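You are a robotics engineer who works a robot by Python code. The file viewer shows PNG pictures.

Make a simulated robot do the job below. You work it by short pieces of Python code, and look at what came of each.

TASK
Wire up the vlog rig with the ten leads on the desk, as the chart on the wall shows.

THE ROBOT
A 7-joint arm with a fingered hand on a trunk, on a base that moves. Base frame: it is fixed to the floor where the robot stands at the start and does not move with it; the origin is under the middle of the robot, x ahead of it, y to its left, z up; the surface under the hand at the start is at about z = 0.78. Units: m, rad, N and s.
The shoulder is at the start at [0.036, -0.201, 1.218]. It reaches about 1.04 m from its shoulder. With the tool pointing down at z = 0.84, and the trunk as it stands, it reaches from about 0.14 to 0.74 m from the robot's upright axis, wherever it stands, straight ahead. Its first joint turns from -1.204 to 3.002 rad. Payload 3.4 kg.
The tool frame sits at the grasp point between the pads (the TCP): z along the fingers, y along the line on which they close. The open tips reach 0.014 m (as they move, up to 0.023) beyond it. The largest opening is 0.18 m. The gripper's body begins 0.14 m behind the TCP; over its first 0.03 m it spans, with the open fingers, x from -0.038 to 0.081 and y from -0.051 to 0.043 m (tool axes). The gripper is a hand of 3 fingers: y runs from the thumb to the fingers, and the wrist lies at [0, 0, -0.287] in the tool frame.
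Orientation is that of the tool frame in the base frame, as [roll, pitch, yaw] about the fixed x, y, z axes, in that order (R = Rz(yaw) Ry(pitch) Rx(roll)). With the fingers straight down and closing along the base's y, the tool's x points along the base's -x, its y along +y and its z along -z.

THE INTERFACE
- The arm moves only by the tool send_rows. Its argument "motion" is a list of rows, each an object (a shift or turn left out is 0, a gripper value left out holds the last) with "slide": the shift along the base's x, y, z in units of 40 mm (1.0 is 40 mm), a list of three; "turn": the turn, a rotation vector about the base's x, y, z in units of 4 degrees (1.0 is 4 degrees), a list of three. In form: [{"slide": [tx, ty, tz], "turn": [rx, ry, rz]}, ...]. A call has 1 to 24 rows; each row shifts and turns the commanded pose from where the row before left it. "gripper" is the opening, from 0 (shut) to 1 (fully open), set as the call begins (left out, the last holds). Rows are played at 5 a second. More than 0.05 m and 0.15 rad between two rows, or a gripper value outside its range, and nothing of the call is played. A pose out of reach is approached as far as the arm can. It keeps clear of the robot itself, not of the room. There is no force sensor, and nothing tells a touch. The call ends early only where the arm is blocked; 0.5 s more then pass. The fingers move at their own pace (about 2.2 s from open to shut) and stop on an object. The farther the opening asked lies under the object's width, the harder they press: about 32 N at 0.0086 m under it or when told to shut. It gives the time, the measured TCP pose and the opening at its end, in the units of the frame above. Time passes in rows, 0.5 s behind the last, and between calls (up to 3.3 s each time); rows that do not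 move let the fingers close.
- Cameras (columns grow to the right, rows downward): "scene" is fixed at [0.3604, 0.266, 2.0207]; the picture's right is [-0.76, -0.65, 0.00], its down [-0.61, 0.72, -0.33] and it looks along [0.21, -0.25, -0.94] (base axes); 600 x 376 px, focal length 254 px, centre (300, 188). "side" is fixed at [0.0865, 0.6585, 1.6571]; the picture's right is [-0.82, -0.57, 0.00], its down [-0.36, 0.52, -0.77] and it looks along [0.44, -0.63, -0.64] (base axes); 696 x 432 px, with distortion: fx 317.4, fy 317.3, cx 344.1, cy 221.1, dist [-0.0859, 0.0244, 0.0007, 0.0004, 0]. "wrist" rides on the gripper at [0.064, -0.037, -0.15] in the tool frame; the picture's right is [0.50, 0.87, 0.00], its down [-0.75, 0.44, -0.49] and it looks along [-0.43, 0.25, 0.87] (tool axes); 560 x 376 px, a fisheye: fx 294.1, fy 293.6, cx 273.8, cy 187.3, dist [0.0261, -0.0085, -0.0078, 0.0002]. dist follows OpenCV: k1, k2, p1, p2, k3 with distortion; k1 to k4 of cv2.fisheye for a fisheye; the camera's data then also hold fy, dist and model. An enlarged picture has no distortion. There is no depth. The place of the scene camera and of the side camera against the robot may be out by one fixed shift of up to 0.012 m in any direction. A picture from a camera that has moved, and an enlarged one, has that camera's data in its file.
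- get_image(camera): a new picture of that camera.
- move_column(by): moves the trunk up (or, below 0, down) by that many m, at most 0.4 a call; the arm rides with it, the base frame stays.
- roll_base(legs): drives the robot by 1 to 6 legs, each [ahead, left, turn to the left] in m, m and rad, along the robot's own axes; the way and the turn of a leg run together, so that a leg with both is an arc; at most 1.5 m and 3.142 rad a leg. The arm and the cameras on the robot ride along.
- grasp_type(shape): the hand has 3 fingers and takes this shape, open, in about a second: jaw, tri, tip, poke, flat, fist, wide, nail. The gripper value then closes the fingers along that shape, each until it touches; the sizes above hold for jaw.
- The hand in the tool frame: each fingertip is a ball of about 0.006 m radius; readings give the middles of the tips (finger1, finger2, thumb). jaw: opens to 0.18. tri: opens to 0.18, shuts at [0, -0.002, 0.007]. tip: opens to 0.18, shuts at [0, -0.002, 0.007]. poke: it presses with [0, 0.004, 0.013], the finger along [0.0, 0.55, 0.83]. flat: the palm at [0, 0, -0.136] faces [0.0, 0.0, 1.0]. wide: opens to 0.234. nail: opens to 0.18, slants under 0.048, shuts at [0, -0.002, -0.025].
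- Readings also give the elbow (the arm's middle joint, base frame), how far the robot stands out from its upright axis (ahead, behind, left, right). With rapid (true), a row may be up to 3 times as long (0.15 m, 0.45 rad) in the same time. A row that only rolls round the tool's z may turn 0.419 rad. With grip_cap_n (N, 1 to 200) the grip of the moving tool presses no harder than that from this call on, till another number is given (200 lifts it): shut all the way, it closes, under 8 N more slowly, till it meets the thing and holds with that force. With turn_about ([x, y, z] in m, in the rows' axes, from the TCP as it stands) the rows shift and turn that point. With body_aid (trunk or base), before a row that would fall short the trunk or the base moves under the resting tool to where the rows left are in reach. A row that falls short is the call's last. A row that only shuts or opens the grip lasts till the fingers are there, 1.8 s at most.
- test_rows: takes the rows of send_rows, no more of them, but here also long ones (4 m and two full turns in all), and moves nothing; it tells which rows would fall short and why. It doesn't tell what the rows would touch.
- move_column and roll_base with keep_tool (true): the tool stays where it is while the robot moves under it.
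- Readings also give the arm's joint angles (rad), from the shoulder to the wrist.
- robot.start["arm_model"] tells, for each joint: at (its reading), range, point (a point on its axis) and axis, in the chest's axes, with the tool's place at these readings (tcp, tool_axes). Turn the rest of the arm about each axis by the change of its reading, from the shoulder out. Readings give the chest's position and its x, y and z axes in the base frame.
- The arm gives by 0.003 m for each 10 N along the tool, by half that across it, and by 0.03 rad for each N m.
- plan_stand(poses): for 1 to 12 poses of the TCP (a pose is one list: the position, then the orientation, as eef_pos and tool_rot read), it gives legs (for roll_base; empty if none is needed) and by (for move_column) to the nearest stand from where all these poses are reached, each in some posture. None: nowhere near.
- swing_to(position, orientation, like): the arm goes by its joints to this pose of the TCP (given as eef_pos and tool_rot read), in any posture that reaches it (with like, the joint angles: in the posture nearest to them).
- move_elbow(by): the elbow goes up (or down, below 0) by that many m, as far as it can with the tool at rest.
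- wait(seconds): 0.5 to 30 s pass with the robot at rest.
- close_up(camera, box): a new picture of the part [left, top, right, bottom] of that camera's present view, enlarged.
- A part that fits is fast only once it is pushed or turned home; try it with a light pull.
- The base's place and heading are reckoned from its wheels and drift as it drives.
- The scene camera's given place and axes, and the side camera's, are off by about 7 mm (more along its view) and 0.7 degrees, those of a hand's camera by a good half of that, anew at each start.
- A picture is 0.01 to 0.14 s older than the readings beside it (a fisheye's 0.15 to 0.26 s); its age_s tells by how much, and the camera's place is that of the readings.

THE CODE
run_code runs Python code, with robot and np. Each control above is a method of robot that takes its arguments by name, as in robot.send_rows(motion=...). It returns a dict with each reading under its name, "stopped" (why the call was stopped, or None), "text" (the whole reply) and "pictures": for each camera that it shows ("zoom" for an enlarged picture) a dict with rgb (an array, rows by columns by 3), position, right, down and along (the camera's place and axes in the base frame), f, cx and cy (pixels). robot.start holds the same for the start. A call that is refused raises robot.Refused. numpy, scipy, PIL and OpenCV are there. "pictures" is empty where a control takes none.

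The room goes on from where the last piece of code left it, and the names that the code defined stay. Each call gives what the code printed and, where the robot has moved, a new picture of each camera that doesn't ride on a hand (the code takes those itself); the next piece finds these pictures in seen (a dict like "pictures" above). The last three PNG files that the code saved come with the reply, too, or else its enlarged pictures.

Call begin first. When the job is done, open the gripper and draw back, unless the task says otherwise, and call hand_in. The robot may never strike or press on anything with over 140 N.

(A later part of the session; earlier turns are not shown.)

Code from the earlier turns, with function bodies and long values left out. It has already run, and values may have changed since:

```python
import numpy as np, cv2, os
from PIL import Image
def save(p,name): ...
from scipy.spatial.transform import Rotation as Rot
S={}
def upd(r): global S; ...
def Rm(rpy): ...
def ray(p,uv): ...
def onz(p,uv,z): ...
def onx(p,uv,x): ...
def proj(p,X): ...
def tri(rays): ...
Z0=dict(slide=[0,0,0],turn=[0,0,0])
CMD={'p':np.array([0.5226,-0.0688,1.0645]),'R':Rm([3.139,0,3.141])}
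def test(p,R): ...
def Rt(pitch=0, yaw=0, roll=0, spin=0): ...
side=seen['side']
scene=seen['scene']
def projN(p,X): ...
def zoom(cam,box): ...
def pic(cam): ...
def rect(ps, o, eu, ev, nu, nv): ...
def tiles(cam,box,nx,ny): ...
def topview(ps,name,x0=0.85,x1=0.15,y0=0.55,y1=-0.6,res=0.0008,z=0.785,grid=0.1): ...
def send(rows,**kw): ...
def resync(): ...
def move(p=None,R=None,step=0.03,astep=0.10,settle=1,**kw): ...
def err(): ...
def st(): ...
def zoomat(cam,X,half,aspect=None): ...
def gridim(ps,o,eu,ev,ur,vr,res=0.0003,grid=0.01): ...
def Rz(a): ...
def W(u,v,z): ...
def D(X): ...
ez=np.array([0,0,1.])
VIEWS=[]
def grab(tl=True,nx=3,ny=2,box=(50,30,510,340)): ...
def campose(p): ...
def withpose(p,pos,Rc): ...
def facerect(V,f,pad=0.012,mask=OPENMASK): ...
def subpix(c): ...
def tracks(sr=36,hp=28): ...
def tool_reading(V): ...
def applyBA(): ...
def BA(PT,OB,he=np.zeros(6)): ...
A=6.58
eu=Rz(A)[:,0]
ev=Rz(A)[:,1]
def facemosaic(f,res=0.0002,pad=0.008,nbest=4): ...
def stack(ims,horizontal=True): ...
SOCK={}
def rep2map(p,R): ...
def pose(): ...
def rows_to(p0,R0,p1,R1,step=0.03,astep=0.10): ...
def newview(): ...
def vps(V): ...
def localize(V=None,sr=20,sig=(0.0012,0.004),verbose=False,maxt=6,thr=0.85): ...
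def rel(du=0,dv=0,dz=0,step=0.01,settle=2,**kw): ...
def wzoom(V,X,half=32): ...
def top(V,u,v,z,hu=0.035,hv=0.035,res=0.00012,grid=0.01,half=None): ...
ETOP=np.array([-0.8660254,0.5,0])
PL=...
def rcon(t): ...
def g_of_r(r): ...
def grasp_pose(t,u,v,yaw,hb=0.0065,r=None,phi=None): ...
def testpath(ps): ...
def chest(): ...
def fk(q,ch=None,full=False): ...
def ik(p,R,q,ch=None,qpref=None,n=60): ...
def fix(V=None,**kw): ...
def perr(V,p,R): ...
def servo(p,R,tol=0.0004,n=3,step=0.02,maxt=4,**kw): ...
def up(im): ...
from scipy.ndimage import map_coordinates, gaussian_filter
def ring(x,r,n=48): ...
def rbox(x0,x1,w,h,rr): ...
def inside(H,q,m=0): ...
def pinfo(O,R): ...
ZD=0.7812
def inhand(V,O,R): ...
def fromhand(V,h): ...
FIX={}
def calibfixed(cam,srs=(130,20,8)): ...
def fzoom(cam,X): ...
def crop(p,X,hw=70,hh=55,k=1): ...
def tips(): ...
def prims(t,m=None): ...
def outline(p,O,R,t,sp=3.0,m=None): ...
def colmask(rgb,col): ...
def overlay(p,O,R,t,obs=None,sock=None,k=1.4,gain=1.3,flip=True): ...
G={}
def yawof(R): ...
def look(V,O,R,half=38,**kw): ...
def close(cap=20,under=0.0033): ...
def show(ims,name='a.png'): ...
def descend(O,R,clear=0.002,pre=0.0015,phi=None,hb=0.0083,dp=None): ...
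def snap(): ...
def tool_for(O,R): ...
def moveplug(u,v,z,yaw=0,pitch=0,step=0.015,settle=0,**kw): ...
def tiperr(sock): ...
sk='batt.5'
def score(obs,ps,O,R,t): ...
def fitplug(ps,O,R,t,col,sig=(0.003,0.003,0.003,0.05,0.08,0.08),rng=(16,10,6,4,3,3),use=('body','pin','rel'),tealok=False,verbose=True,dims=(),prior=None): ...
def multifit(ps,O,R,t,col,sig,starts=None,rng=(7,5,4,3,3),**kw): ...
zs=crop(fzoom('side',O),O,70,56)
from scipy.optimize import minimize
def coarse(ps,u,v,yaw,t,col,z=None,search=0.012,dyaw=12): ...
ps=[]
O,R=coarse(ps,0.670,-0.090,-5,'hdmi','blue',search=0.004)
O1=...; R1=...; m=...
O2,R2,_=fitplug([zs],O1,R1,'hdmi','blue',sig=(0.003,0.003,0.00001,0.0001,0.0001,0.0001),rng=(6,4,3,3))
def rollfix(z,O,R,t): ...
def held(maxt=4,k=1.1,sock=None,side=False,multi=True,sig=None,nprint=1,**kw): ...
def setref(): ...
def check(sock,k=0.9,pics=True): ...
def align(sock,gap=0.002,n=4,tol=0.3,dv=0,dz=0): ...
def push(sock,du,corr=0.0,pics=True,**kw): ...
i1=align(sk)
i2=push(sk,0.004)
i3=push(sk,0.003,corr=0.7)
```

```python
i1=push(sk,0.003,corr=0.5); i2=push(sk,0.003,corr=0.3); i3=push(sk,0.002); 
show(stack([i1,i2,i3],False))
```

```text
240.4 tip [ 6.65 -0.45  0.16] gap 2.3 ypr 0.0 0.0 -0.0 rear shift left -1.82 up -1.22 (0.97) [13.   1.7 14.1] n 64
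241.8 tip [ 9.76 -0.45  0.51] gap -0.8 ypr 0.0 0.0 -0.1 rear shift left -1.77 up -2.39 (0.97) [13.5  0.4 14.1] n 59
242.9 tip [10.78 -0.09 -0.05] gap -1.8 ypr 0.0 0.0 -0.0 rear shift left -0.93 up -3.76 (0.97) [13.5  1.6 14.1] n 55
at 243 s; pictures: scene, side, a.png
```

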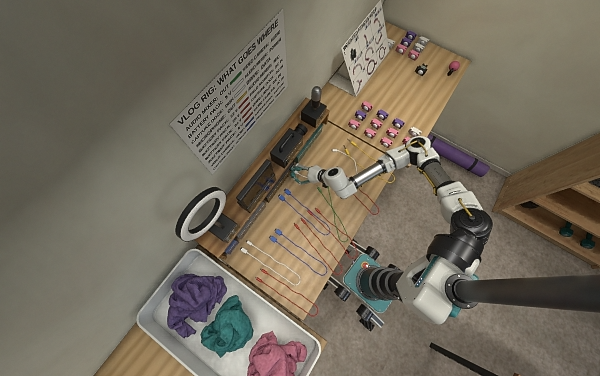

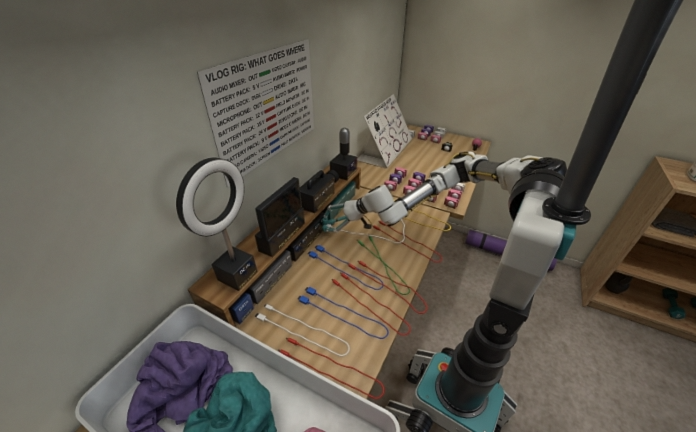

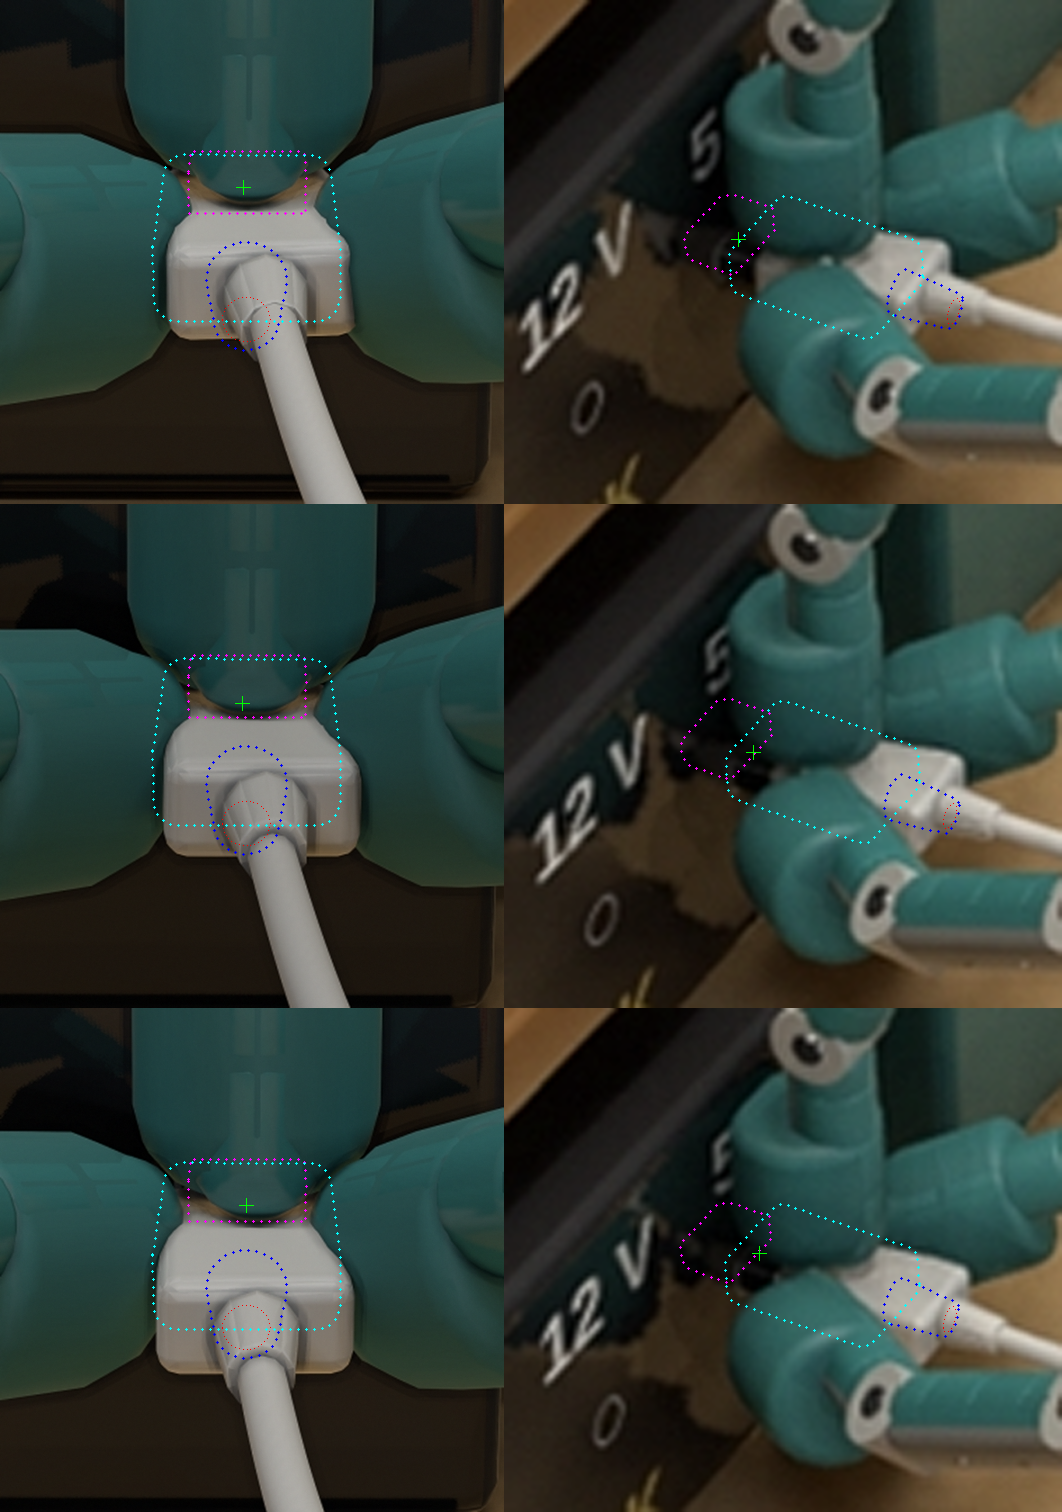

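```python
def reest(sock):
    # plug assumed near the socket axis: search depth, then fit with both cameras
    V=G['V']; t=G['t']; s=SOCK[sock]; ps=[G['z'],G['zs']]; res=[]
    for gap in np.arange(0,PL[t]['lp']+0.003,0.0015):
        try:
            O1,R1,obs=fitplug(ps,W(s[0]-gap,s[1],s[2]),Rz(A),t,G['col'],sig=(0.002,0.0005,0.0005,0.05,0.05,0.05),rng=(12,8,5,3,3),use=('body','rel'),verbose=False); res.append((score(obs,ps,O1,R1,t),O1,R1))
        except Exception as e: pass
    res.sort(key=lambda a:-a[0])
    for sc,o,r in res[:2]: print('  reest sc %d'%sc,pinfo(o,r),'gap %.1f'%((s[0]-D(o)[0])*1000))
    _,O,R=res[0]
    return O,R,stack([overlay(G['z'],O,R,t,k=0.9,sock=sock,gain=1.0 if G['col']=='white' else 1.4),overlay(G['zs'],O,R,t,k=4.5,sock=sock,flip=False)])
O,R,i1=reest(sk)
send([Z0]*4,grip_cap_n=9); check(sk); O,R,i2=reest(sk)
push(sk,0.003); O,R,i3=reest(sk)
show(stack([i1,i2,i3],False))
```

```text
reest sc 80 O [ 696.9 -191.3  816.4] yaw 2.0 pitch(up) 1.4 roll 0.5 gap 7.2
  reest sc 80 O [ 696.9 -191.3  816.4] yaw 2.0 pitch(up) 1.3 roll 0.5 gap 7.2
244.2 tip [11.1   0.56 -0.64] gap -2.1 ypr 0.1 -0.0 -0.0 rear shift left -1.10 up -11.47 (0.90) [10.1  9.4 11.4] n 55
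  reest sc 20 O [ 693.3 -191.3  816.5] yaw 1.8 pitch(up) 0.4 roll 1.6 gap 10.8
  reest sc 14 O [ 695.6 -191.3  816.4] yaw 1.5 pitch(up) 0.5 roll 0.7 gap 8.5
245.3 tip [13.39  0.54 -0.18] gap -4.4 ypr 0.1 -0.1 0.0 rear shift left 0.80 up -13.94 (0.89) [11.2 11.1 11.4] n 53
  reest sc 18 O [ 702.9 -191.1  816.1] yaw -1.5 pitch(up) 4.6 roll 0.4 gap 1.2
  reest sc 17 O [ 703.9 -191.   816.1] yaw -1.2 pitch(up) 5.2 roll 1.4 gap 0.2
at 245 s; pictures: scene, side, a.png
```

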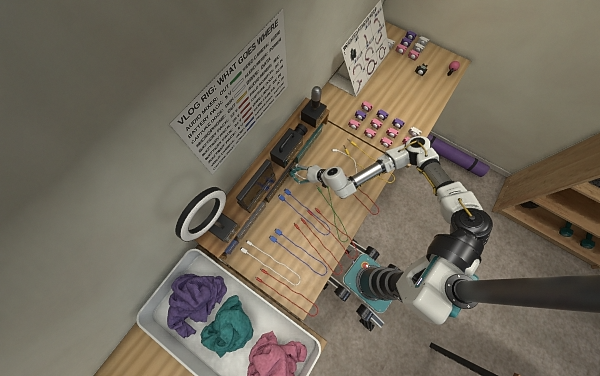

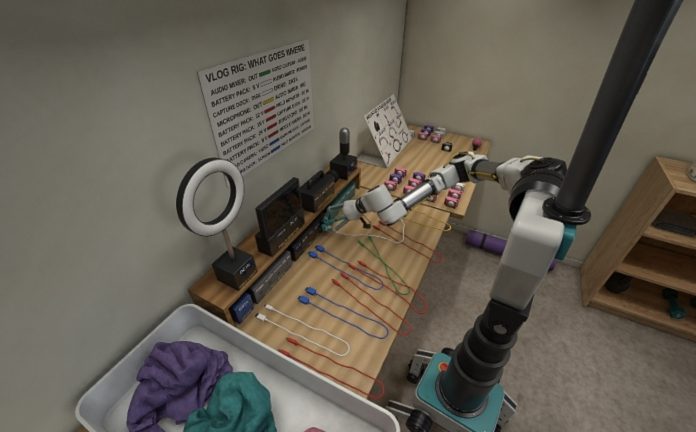

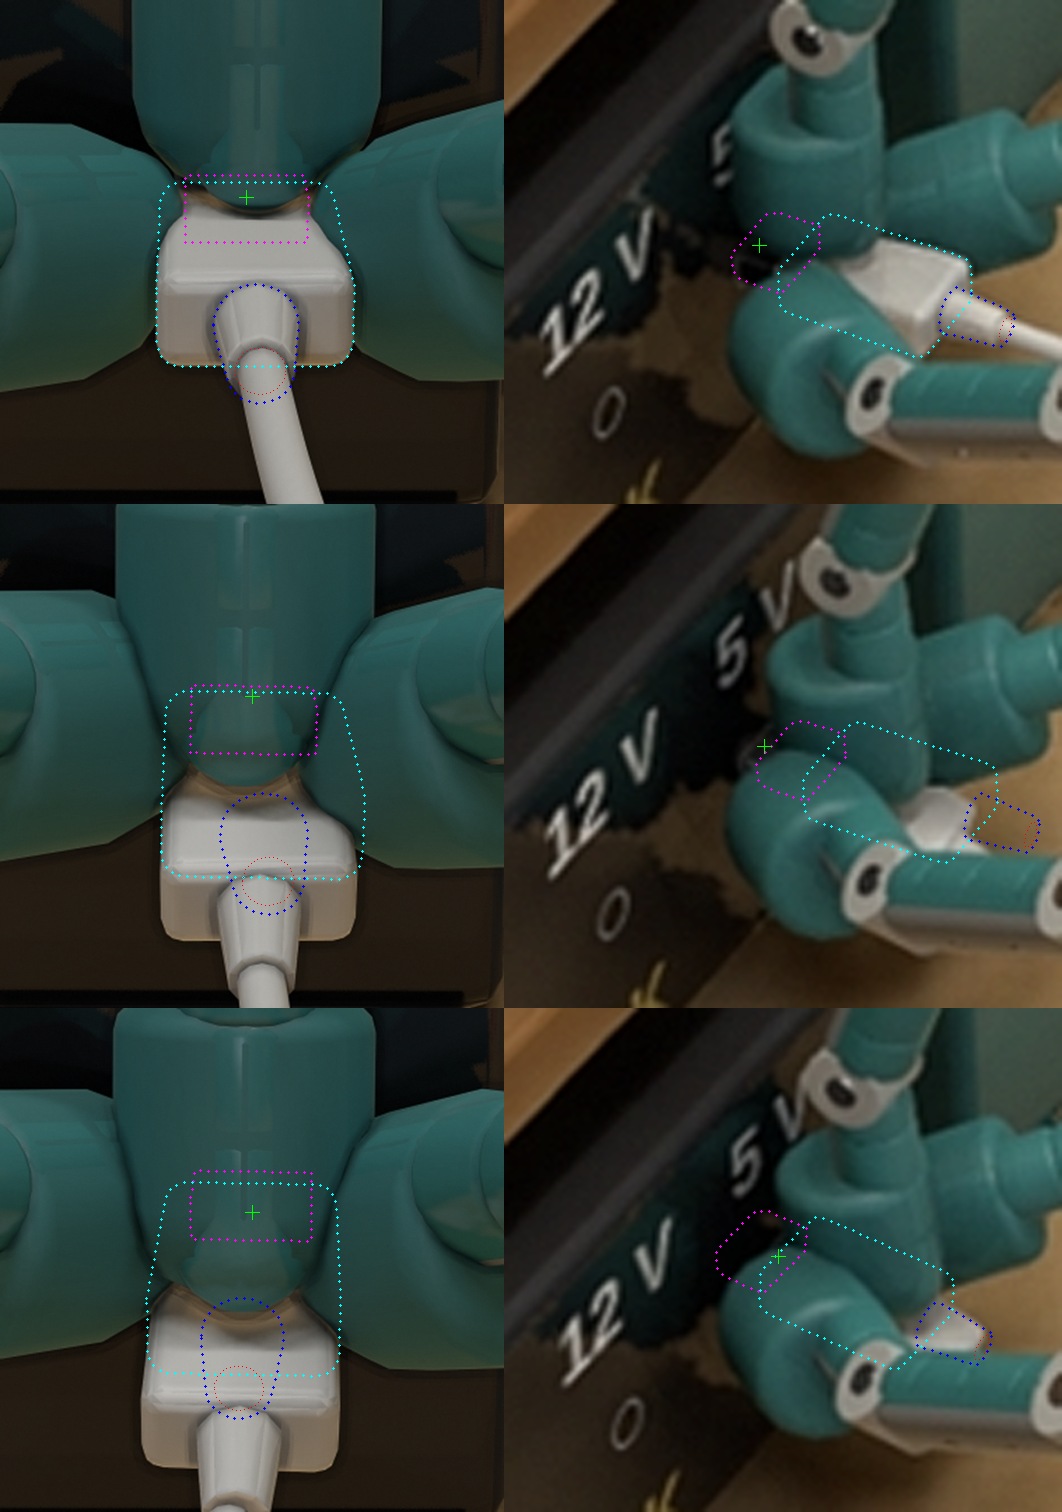

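```python
def view2(X=None,half=60):
    p,R=pose(); X=p if X is None else X
    z=zoom('wrist',[272-half,150-half,272+half,150+half]); zs=crop(fzoom('side',X),X,100,90)
    return stack([up(z['rgb']),cv2.resize(zs['rgb'],None,fx=3.1,fy=3.1,interpolation=cv2.INTER_CUBIC)])
rel(du=-0.006,dz=-0.002,step=0.002,grip_cap_n=4); i1=view2(); print(tips())
rel(du=-0.025,dz=-0.004,step=0.005); i2=view2(); print(tips())
show(stack([i1,i2],False))
```

```text
[11.2  7.8 11.9]
[11.2  7.8 11.9]
at 248 s; pictures: scene, side, a.png
```

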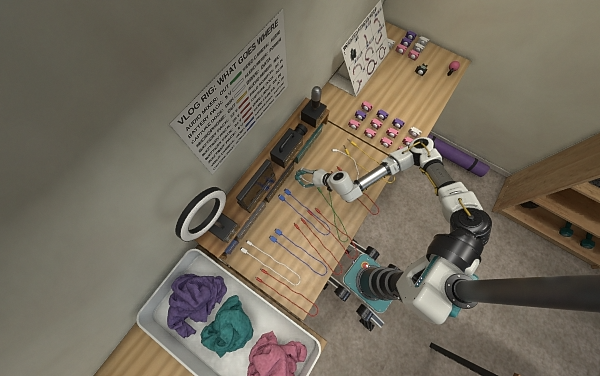

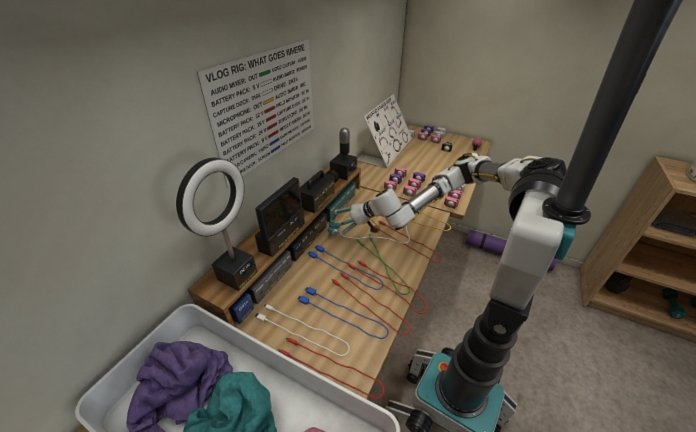

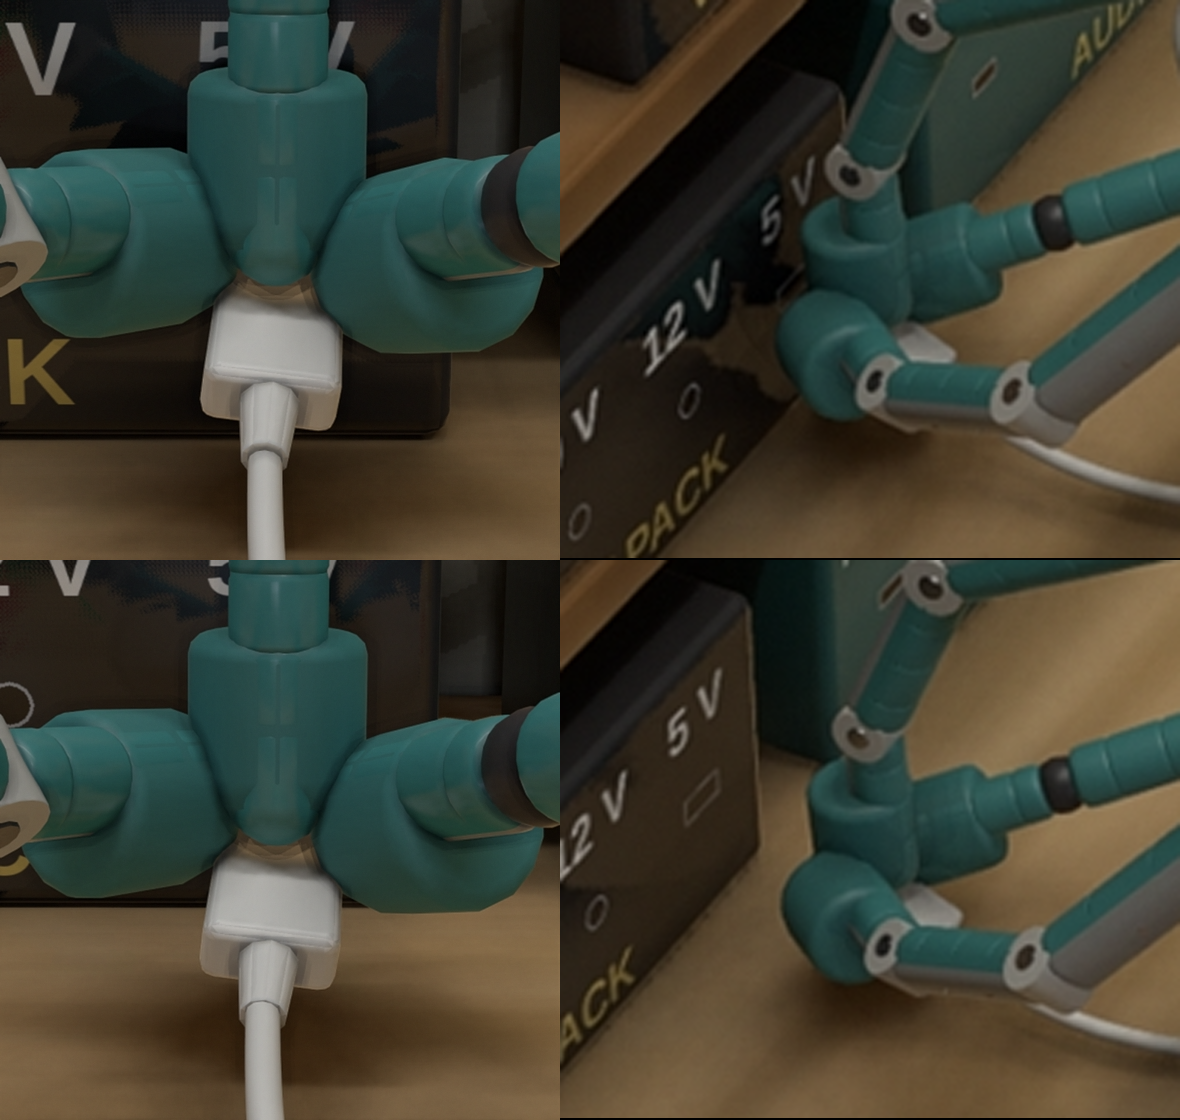

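```python
rel(du=-0.015,dz=-0.008,step=0.004); V=fix(maxt=4)
def pinchpt(V,r=0.014): return V['tp']+V['tR']@(-r/2*ETOP+np.array([0,0,0.007]))
print(D(pinchpt(V)))
rel(dz=ZD+0.0125-pinchpt(V)[2],step=0.003); i1=view2()
send([Z0],gripper=g_of_r(0.022),grip_cap_n=5); send([Z0]*2)
rel(du=-0.01,dz=0.02,step=0.008); V=fix(maxt=4)
z=withpose(zoom('wrist',[272-60,130-60,272+60,130+60]),V['pos'],V['Rc'])
show([i1,up(z['rgb'])])
def desk(name='b.png',u0=0.75,u1=0.18,v0=0.38,v1=-0.58,cam='scene',res=0.0006):
    base=withpose(side,*FIX['side']) if cam=='side' else scene
    c=projN(base,np.array([W(u,v,ZD) for u in (u0,u1) for v in (v0,v1)])); l,t_=c.min(0)-3; r,b=c.max(0)+3
    T=tiles(cam,[max(3,l),max(3,t_),min(r,base['rgb'].shape[1]-3),min(b,base['rgb'].shape[0]-3)],max(1,int((r-l)/110+0.5)),max(1,int((b-t_)/75+0.5)))
    if cam in FIX: T=[withpose(p,*FIX[cam]) for p in T]
    im=gridim(T,W(0,0,ZD+0.004),-ev,-eu,(-v0,-v1),(-u0,-u1),res=res,grid=0.05); Image.fromarray(im).save(name)
desk(cam='side',v0=0.1)
```

```text
[ 0.646  -0.1904  0.806 ]
at 255 s; pictures: scene, side, a.png, b.png
```

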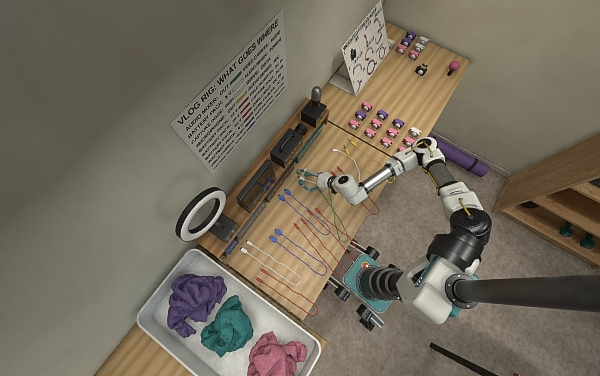

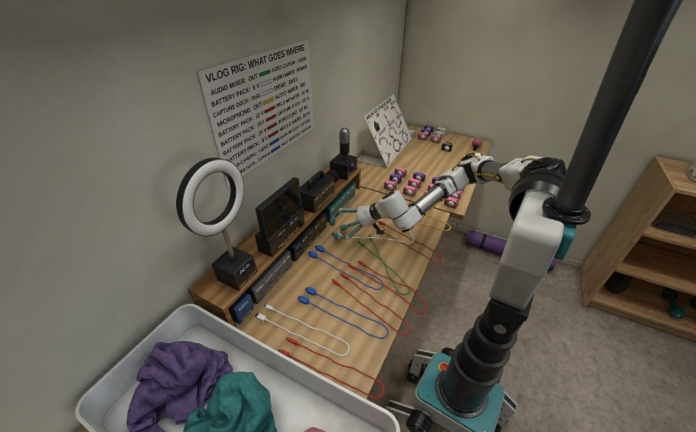

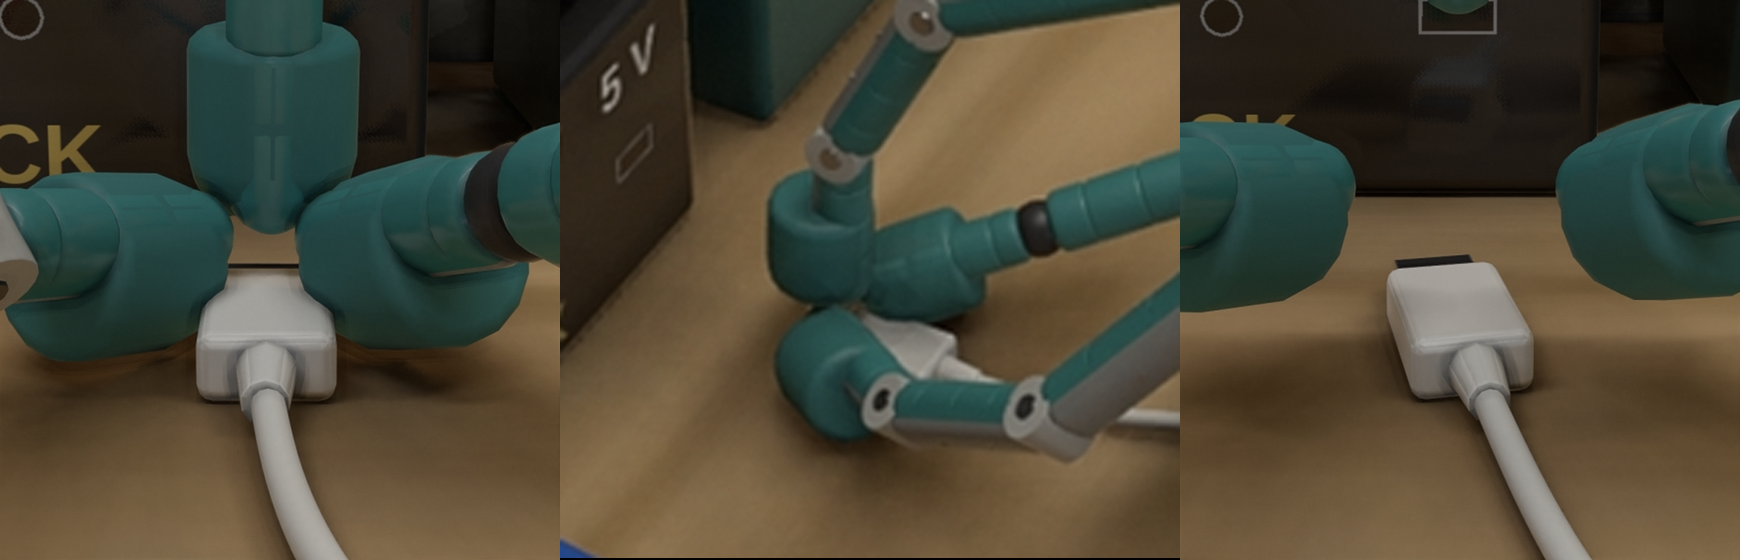

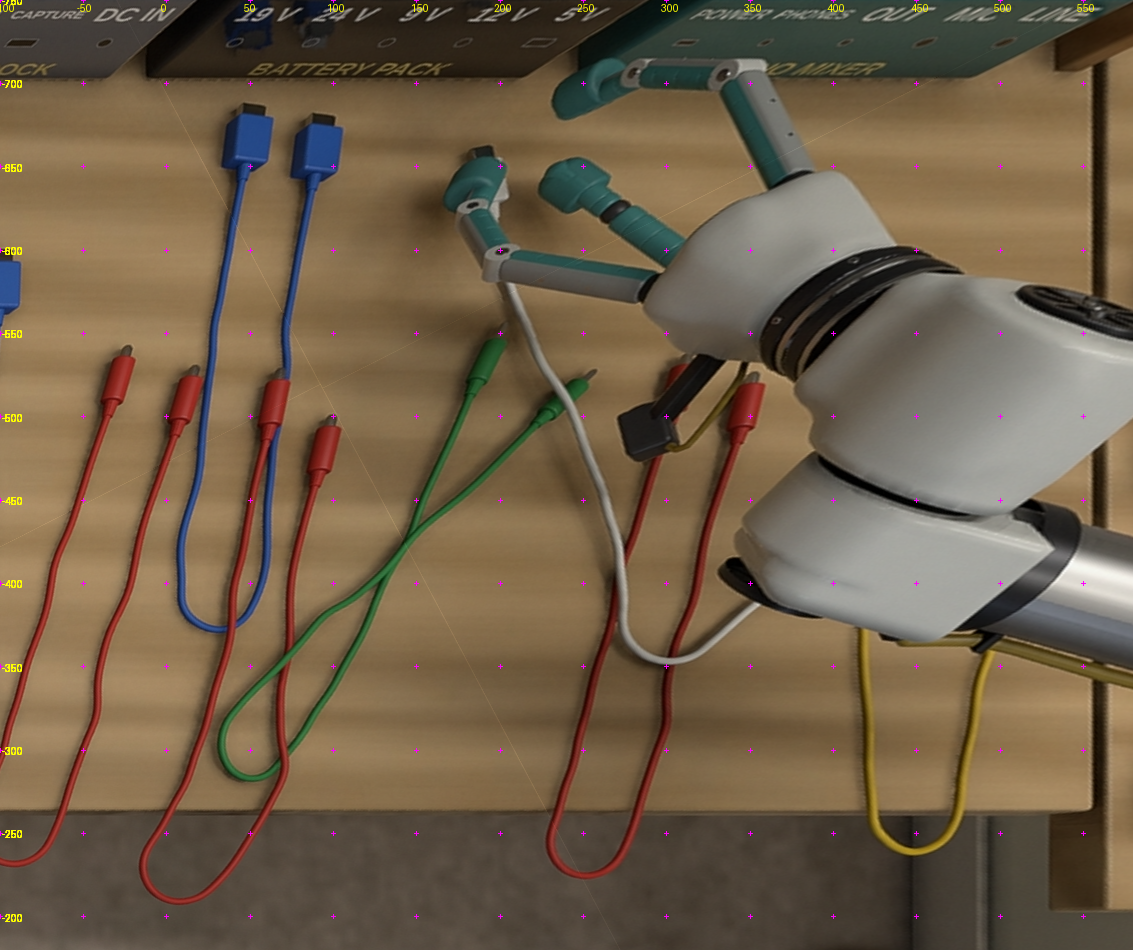

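```python
PHI=55
def locate(u,v,yaw,search=0.009,V=None,z=None):
    V=V or fix(maxt=4); t=G['t']; zz=ZD+PL[t]['h']/2
    X=W(u,v,zz)-Rz(A+yaw)[:,0]*0.014; z1=wzoom(V,X,min(90,max(36,294*(0.022+search)/np.linalg.norm(X-V['pos']))))
    O,R=coarse([z1],u,v,yaw,t,G['col'],search=search,z=z)
    O,R,z2=look(V,O,R,sig=(0.004,0.003,0.0004,0.02,0.02,0.1),rng=(16,10,6,4,3,3)); print(pinfo(O,R)); G['O'],G['R']=O,R
    return O,R,overlay(z2,O,R,t,k=1.0,gain=1.0 if G['col']=='white' else 1.4)
O,R,i0=locate(0.648,-0.187,12)
def snap(crop_=True):
    z=zoom('wrist',[272-38,152-38,272+38,152+38]); ft=np.array(S['fingertips']); top_=ft[1]@ETOP*1000
    print(S['t'],'sides',tips()[[0,2]],'top %.1f'%top_,'z',ft[:,2]*1000,S['width']); return up(z['rgb'])[60:500,60:500]
def experiment(O,R,caps=(6,10),air=(15,)):
    descend(O,R,clear=0.0015,hb=0.008); ims=[snap()]
    send([Z0],gripper=0.0,grip_cap_n=3); send([Z0]*3)
    V=localize(maxt=3); print(perr(V,G['pg'],G['Rg']))
    rel(dz=-0.003,step=0.001,settle=3); V=localize(maxt=3); print(perr(V,G['pg'],G['Rg'])); ims.append(snap())
    for c in caps: send([Z0]*5,grip_cap_n=c); ims.append(snap())
    rel(dz=0.016,step=0.003,settle=3); ims.append(snap()); send([Z0]*8); ims.append(snap())
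    for c in air: send([Z0]*6,grip_cap_n=c); ims.append(snap())
    ims+=[ims[0]*0]*(8-len(ims))
    return stack([stack(ims[:4]),stack(ims[4:8])],False)
show(experiment(O,R,air=()))
```

```text
coarse [ 652.2 -188.6   11.2] -0.92
 fit 0body:191/191 0pin:40/41 0rel:28/31 sd [0.27 0.03 0.12 0.29 0.11 0.11]
O [ 651.9 -188.7  785.6] yaw 11.2 pitch(up) -0.2 roll -0.2
 servo [-0.33 -0.13  0.25] [-0.18  0.01 -0.05] 68
 servo [ 0.17 -0.59  0.89] [-0.23 -0.07 -0.11] 68
 servo [-0.6   0.74  0.03] [ 0.23  0.22 -0.09] 66
 down (array([-0.47, -0.59, -1.38]), array([-0.09, -0.  ,  0.43])) [18.6 18.1 17.6]
 down (array([-0.66, -0.66, -1.22]), array([-0.14, -0.06,  0.42]))
 fit 0body:144/144 0rel:44/44 sd [0.36 0.08 0.07 0.29 0.13 0.13]
O [ 651.9 -188.8  785.5] yaw 11.2 pitch(up) -0.0 roll 0.1
262.4 sides [18.6 17.6] top 18.1 z [7.6 7.2 6.7] 0.0249
(array([-0.5 , -0.69, -2.37]), array([-0.18,  0.03,  0.38]))
(array([-0.13, -0.9 , -2.89]), array([-0.21, -0.11,  0.4 ]))
265.6 sides [15.4 13.4] top 0.6 z [7.2 5.  5.8] 0.0139
266.7 sides [14.9 13.4] top 0.6 z [7.2 5.2 5.8] 0.0143
267.8 sides [14.9 13.4] top 0.6 z [7.2 5.2 5.8] 0.0144
269.7 sides [14.8 13.9] top -1.8 z [7.  4.3 7.1] 0.0132
271.4 sides [14.8 13.9] top -1.6 z [7.  4.7 7.1] 0.0132
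at 271 s; pictures: scene, side, a.png
```

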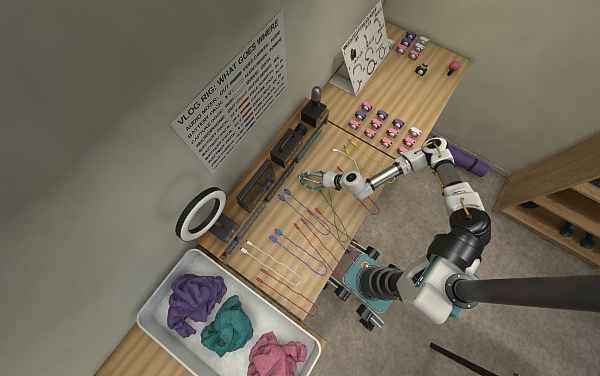

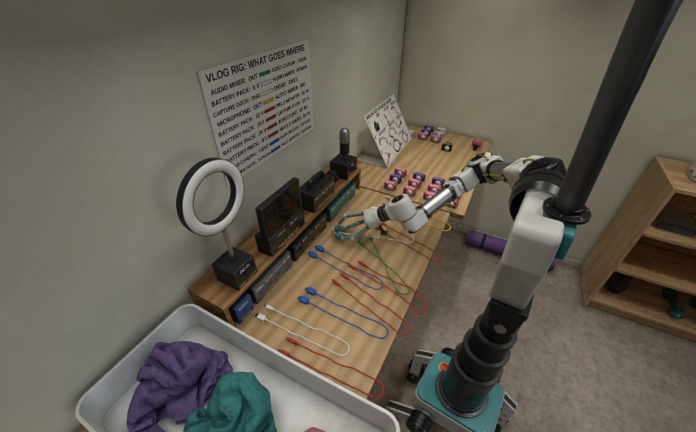

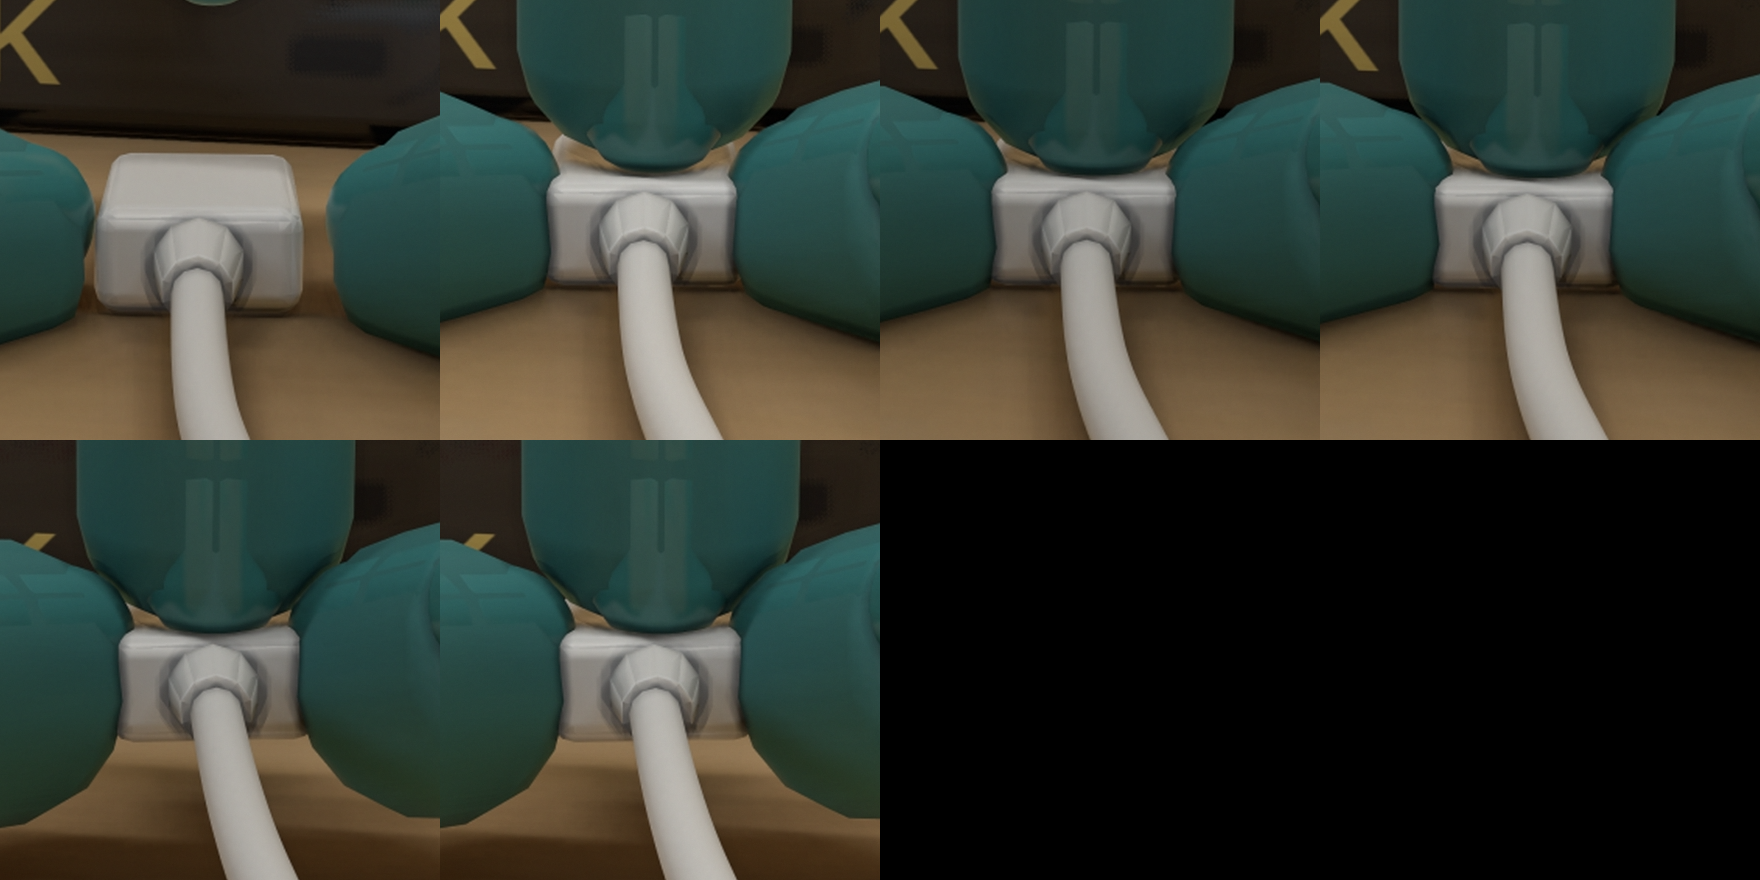

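```python
send([Z0]*6,grip_cap_n=15); i1=snap(); send([Z0]*8); i2=snap()
V=fix(maxt=4)
pg,Rg=G['pg'],G['Rg']; G['H']=(Rg.T@(G['O']+G['R'][:,0]*0.001-(pg-ez*0.002)),Rg.T@G['R'])
i3=held(side=True,nprint=4)
show([i1,i2,i3])
```

```text
272.7 sides [13.3 14.7] top -2.5 z [6.9 3.9 5.8] 0.0132
274.4 sides [13.3 14.7] top -2.8 z [6.9 3.7 5.8] 0.0134
274.4 sc 166 O [ 653.1 -188.1  797. ] yaw 15.1 pitch(up) -3.3 roll -0.7 [13.3  2.8 14.7] n 65
274.4 sc 164 O [ 653.7 -189.1  796.1] yaw 12.7 pitch(up) -5.2 roll 1.1 [13.3  2.8 14.7] n 65
274.4 sc 164 O [ 654.1 -189.8  795.3] yaw 10.9 pitch(up) -6.7 roll 0.9 [13.3  2.8 14.7] n 65
274.4 sc 163 O [ 653.3 -188.5  796.6] yaw 13.9 pitch(up) -4.2 roll 1.1 [13.3  2.8 14.7] n 65
at 274 s; pictures: scene, side, a.png
```

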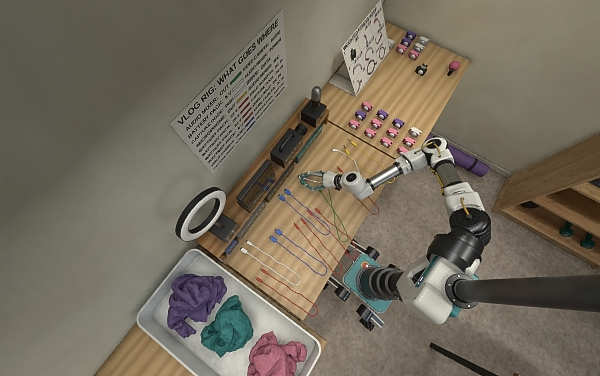

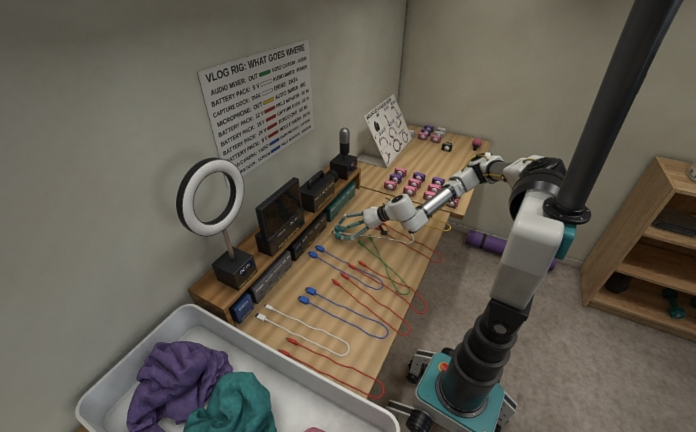

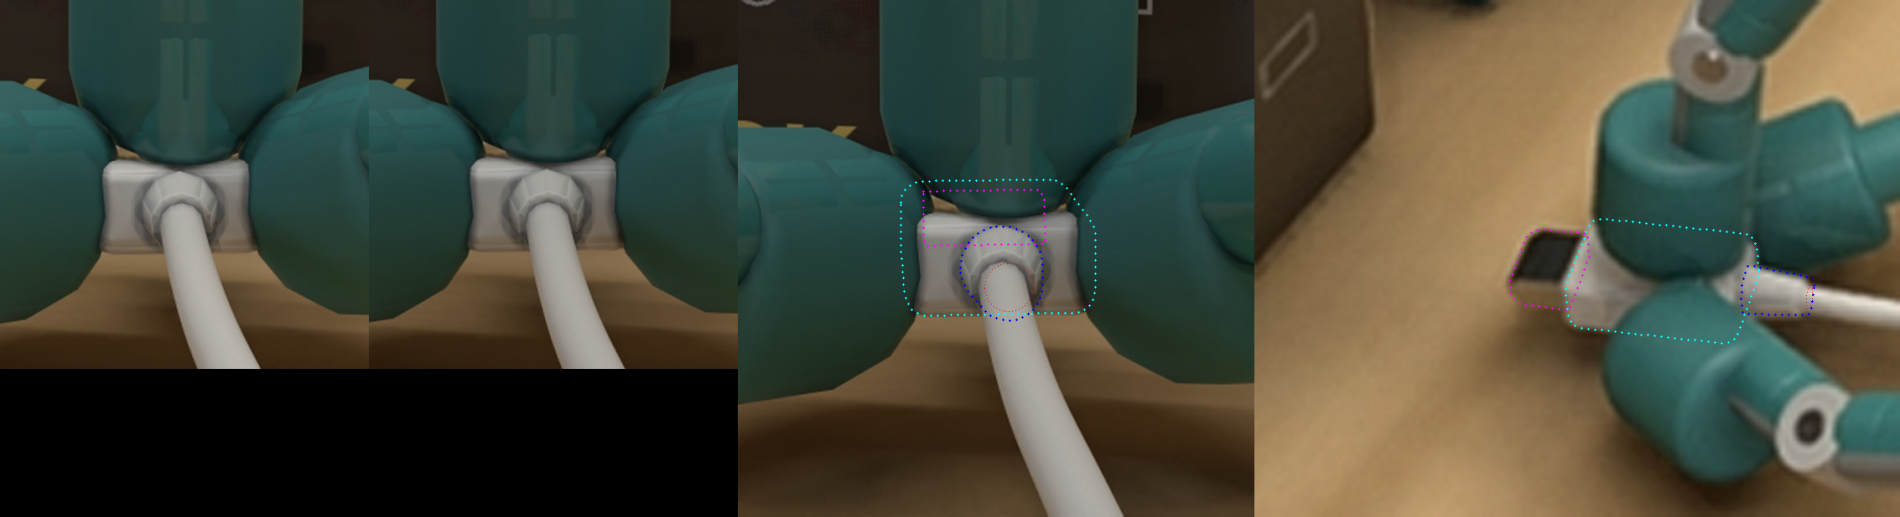

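```python
def tohand(p,V,V0):
    pos,Rc=campose(p); Rr=V0['tR']@V['tR'].T
    return withpose({k:v for k,v in p.items() if not k.startswith('_')},V0['tp']+Rr@(pos-V['tp']),Rr@Rc)
def measure(u,v,z,rolls=(-32,22,0),yaw=0,wrist=True):
    t=G['t']; moveplug(u,v,z,yaw); R0=CMD['R'].copy(); p0=CMD['p'].copy(); c=p0+R0@G['H'][0]; vs=[]
    for ro in rolls:
        Q=Rot.from_rotvec(Rz(A+yaw)[:,0]*np.radians(-ro)).as_matrix()
        r=move(c+Q@(p0-c),Q@R0,astep=0.08,settle=4); V=fix(maxt=5); O,R=fromhand(V,G['H'])
        vs.append((V,crop(fzoom('side',O),O-R[:,0]*0.004,46,40)))
    V0=vs[-1][0]; O,R=fromhand(V0,G['H']); z_=wzoom(V0,O-R[:,0]*PL[t]['L']*0.7,33)
    G['mv']=[z_]+[tohand(p,V,V0) for V,p in vs]; G['V']=V0; print('n',[V['n'] for V,_ in vs])
    return refit()
def refit(init=None,nprint=3,**kw):
    t=G['t']; V0=G['V']; O,R=init or fromhand(V0,G['H']); ps=G['mv']
    if PL[t]['kind']=='box': R=rollfix(ps[0],O,R,t)
    res=multifit(ps,O,R,t,G['col'],(0.002,0.002,0.002,0.002,0.08,0.08),starts=[(0,0,0),(3,0,0),(-3,0,0),(-6,0,0),(0,3,0),(0,-3,0),(-3,-3,0),(3,3,0),(0,0,0.0008),(0,0,-0.0008)],**kw)
    _,O,R=res[0]
    if PL[t]['kind']=='box': R=rollfix(ps[0],O,R,t)
    O,R,_=fitplug(ps,O,R,t,G['col'],sig=(0.002,0.002,0.002,0.002,0.08,0.08),rng=(4,3,3))
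    for sc,o,r in [(res[0][0],O,R)]+res[1:nprint]: print('sc %d'%sc,pinfo(o,r))
    G['H']=inhand(V0,O,R); G['O'],G['R']=O,R; setref(); print(tips())
    return stack([overlay(ps[0],O,R,t,k=0.75,gain=1.0 if G['col']=='white' else 1.4)]+[overlay(p,O,R,t,k=5.2,flip=False) for p in ps[1:]])
G['H']=inhand(G['V'],W(0.6537,-0.1891,0.7961),Rz(A+12.7)@Rot.from_euler('y',5,degrees=True).as_matrix())
rel(dz=0.03,step=0.01)
show(measure(0.62,-0.19,0.85))
```

```text
n [111, 117, 116]
 fit 0body:13/13 0rel:14/33 1body:10/11 1pin:24/24 2body:1/1 2pin:35/35 3body:8/8 3pin:33/33 sd [0.13 0.14 0.12 0.11 0.27 0.33]
sc 430 O [ 619.6 -190.9  849.2] yaw -0.2 pitch(up) 0.3 roll -0.2
sc 425 O [ 619.6 -190.9  849.2] yaw -0.3 pitch(up) 0.8 roll -0.2
sc 423 O [ 619.6 -190.9  849.2] yaw -0.4 pitch(up) 0.8 roll -0.2
[13.3  2.8 14.7]
at 284 s; pictures: scene, side, a.png
```

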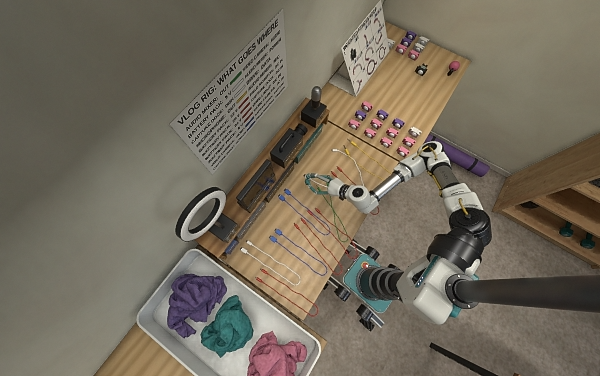

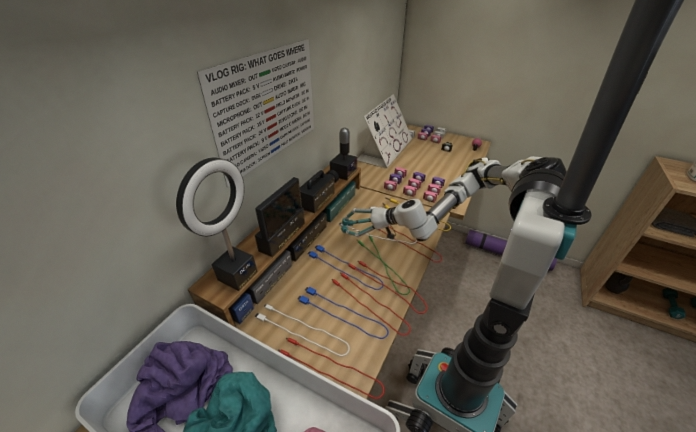

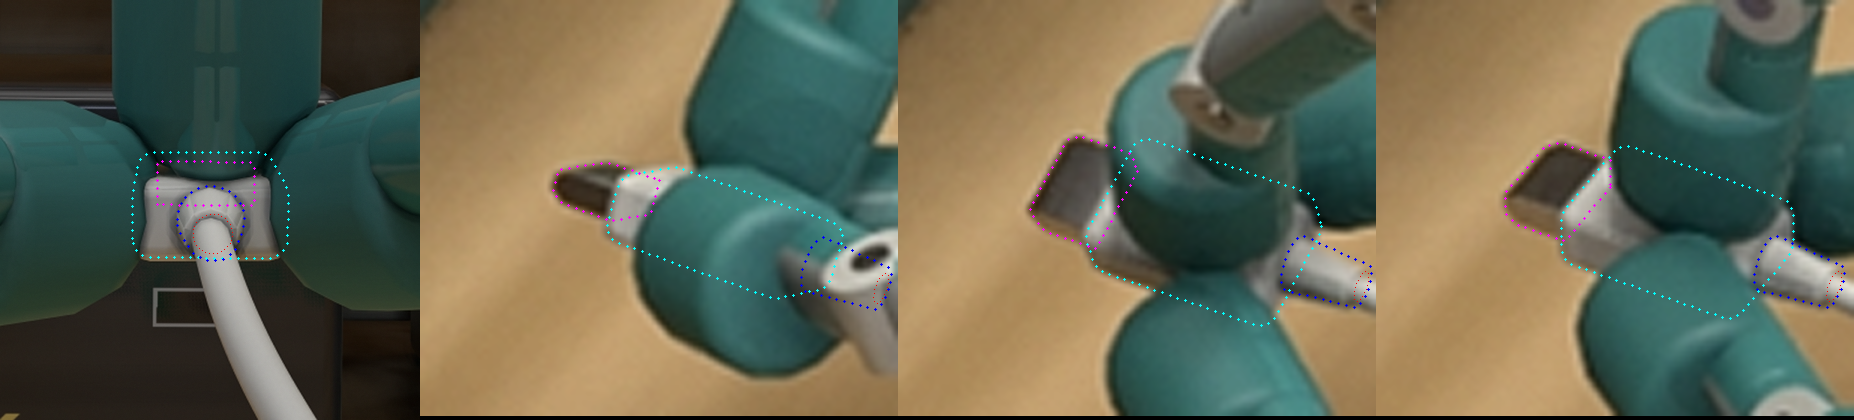

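```python
def align(sock,gap=0.0012,n=8,tol=0.35,dv=0,dz=0,first=True):
    s=SOCK[sock]; lp=PL[G['t']]['lp']
    if first:
        moveplug(s[0]-lp-0.012,s[1]+dv,s[2]+dz,step=0.01,settle=2); check(sock,pics=False)
        moveplug(s[0]-lp-0.004,s[1]+dv,s[2]+dz,step=0.004,settle=3); check(sock,pics=False)
    for i in range(n):
        e=tiperr(sock)/1000-np.array([-gap,dv,dz])
        if np.abs(e[1:]).max()<tol/1000 and abs(e[0])<0.0012: break
        g=np.where(np.abs(e)>0.0012,0.9,0.6); rel(du=-g[0]*e[0]*(abs(e[0])>0.0006),dv=-g[1]*e[1],dz=-g[2]*e[2],step=0.002,settle=2); check(sock,pics=False)
i0=align(sk)
i1=push(sk,0.0035); i2=push(sk,0.0025,corr=0.5)
show(stack([i1,i2],False))
```

```text
286.7 tip [-13.43   0.51   0.53] gap 22.4 ypr 0.2 0.3 -0.3 rear shift left 0.04 up -0.09 (0.99) [13.3  2.8 14.7] n 84
288.0 tip [-3.22 -0.95 -1.02] gap 12.2 ypr -0.3 -0.0 0.2 rear shift left 0.05 up -0.11 (0.99) [13.3  2.8 14.7] n 89
288.9 tip [-1.4   0.31 -0.31] gap 10.4 ypr -0.2 -0.0 0.2 rear shift left 0.04 up -0.13 (0.99) [13.3  2.8 14.7] n 89
290.8 tip [2.39 0.68 0.15] gap 6.6 ypr -0.2 -0.1 0.2 rear shift left 0.60 up -12.16 (0.79) [ 5.5 20.7  3.7] n 85
292.5 tip [5.23 0.4  0.39] gap 3.7 ypr -0.2 -0.0 0.2 rear shift left 0.86 up -12.38 (0.81) [ 9.7 17.7  2.2] n 81
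at 294 s; pictures: scene, side, a.png
```

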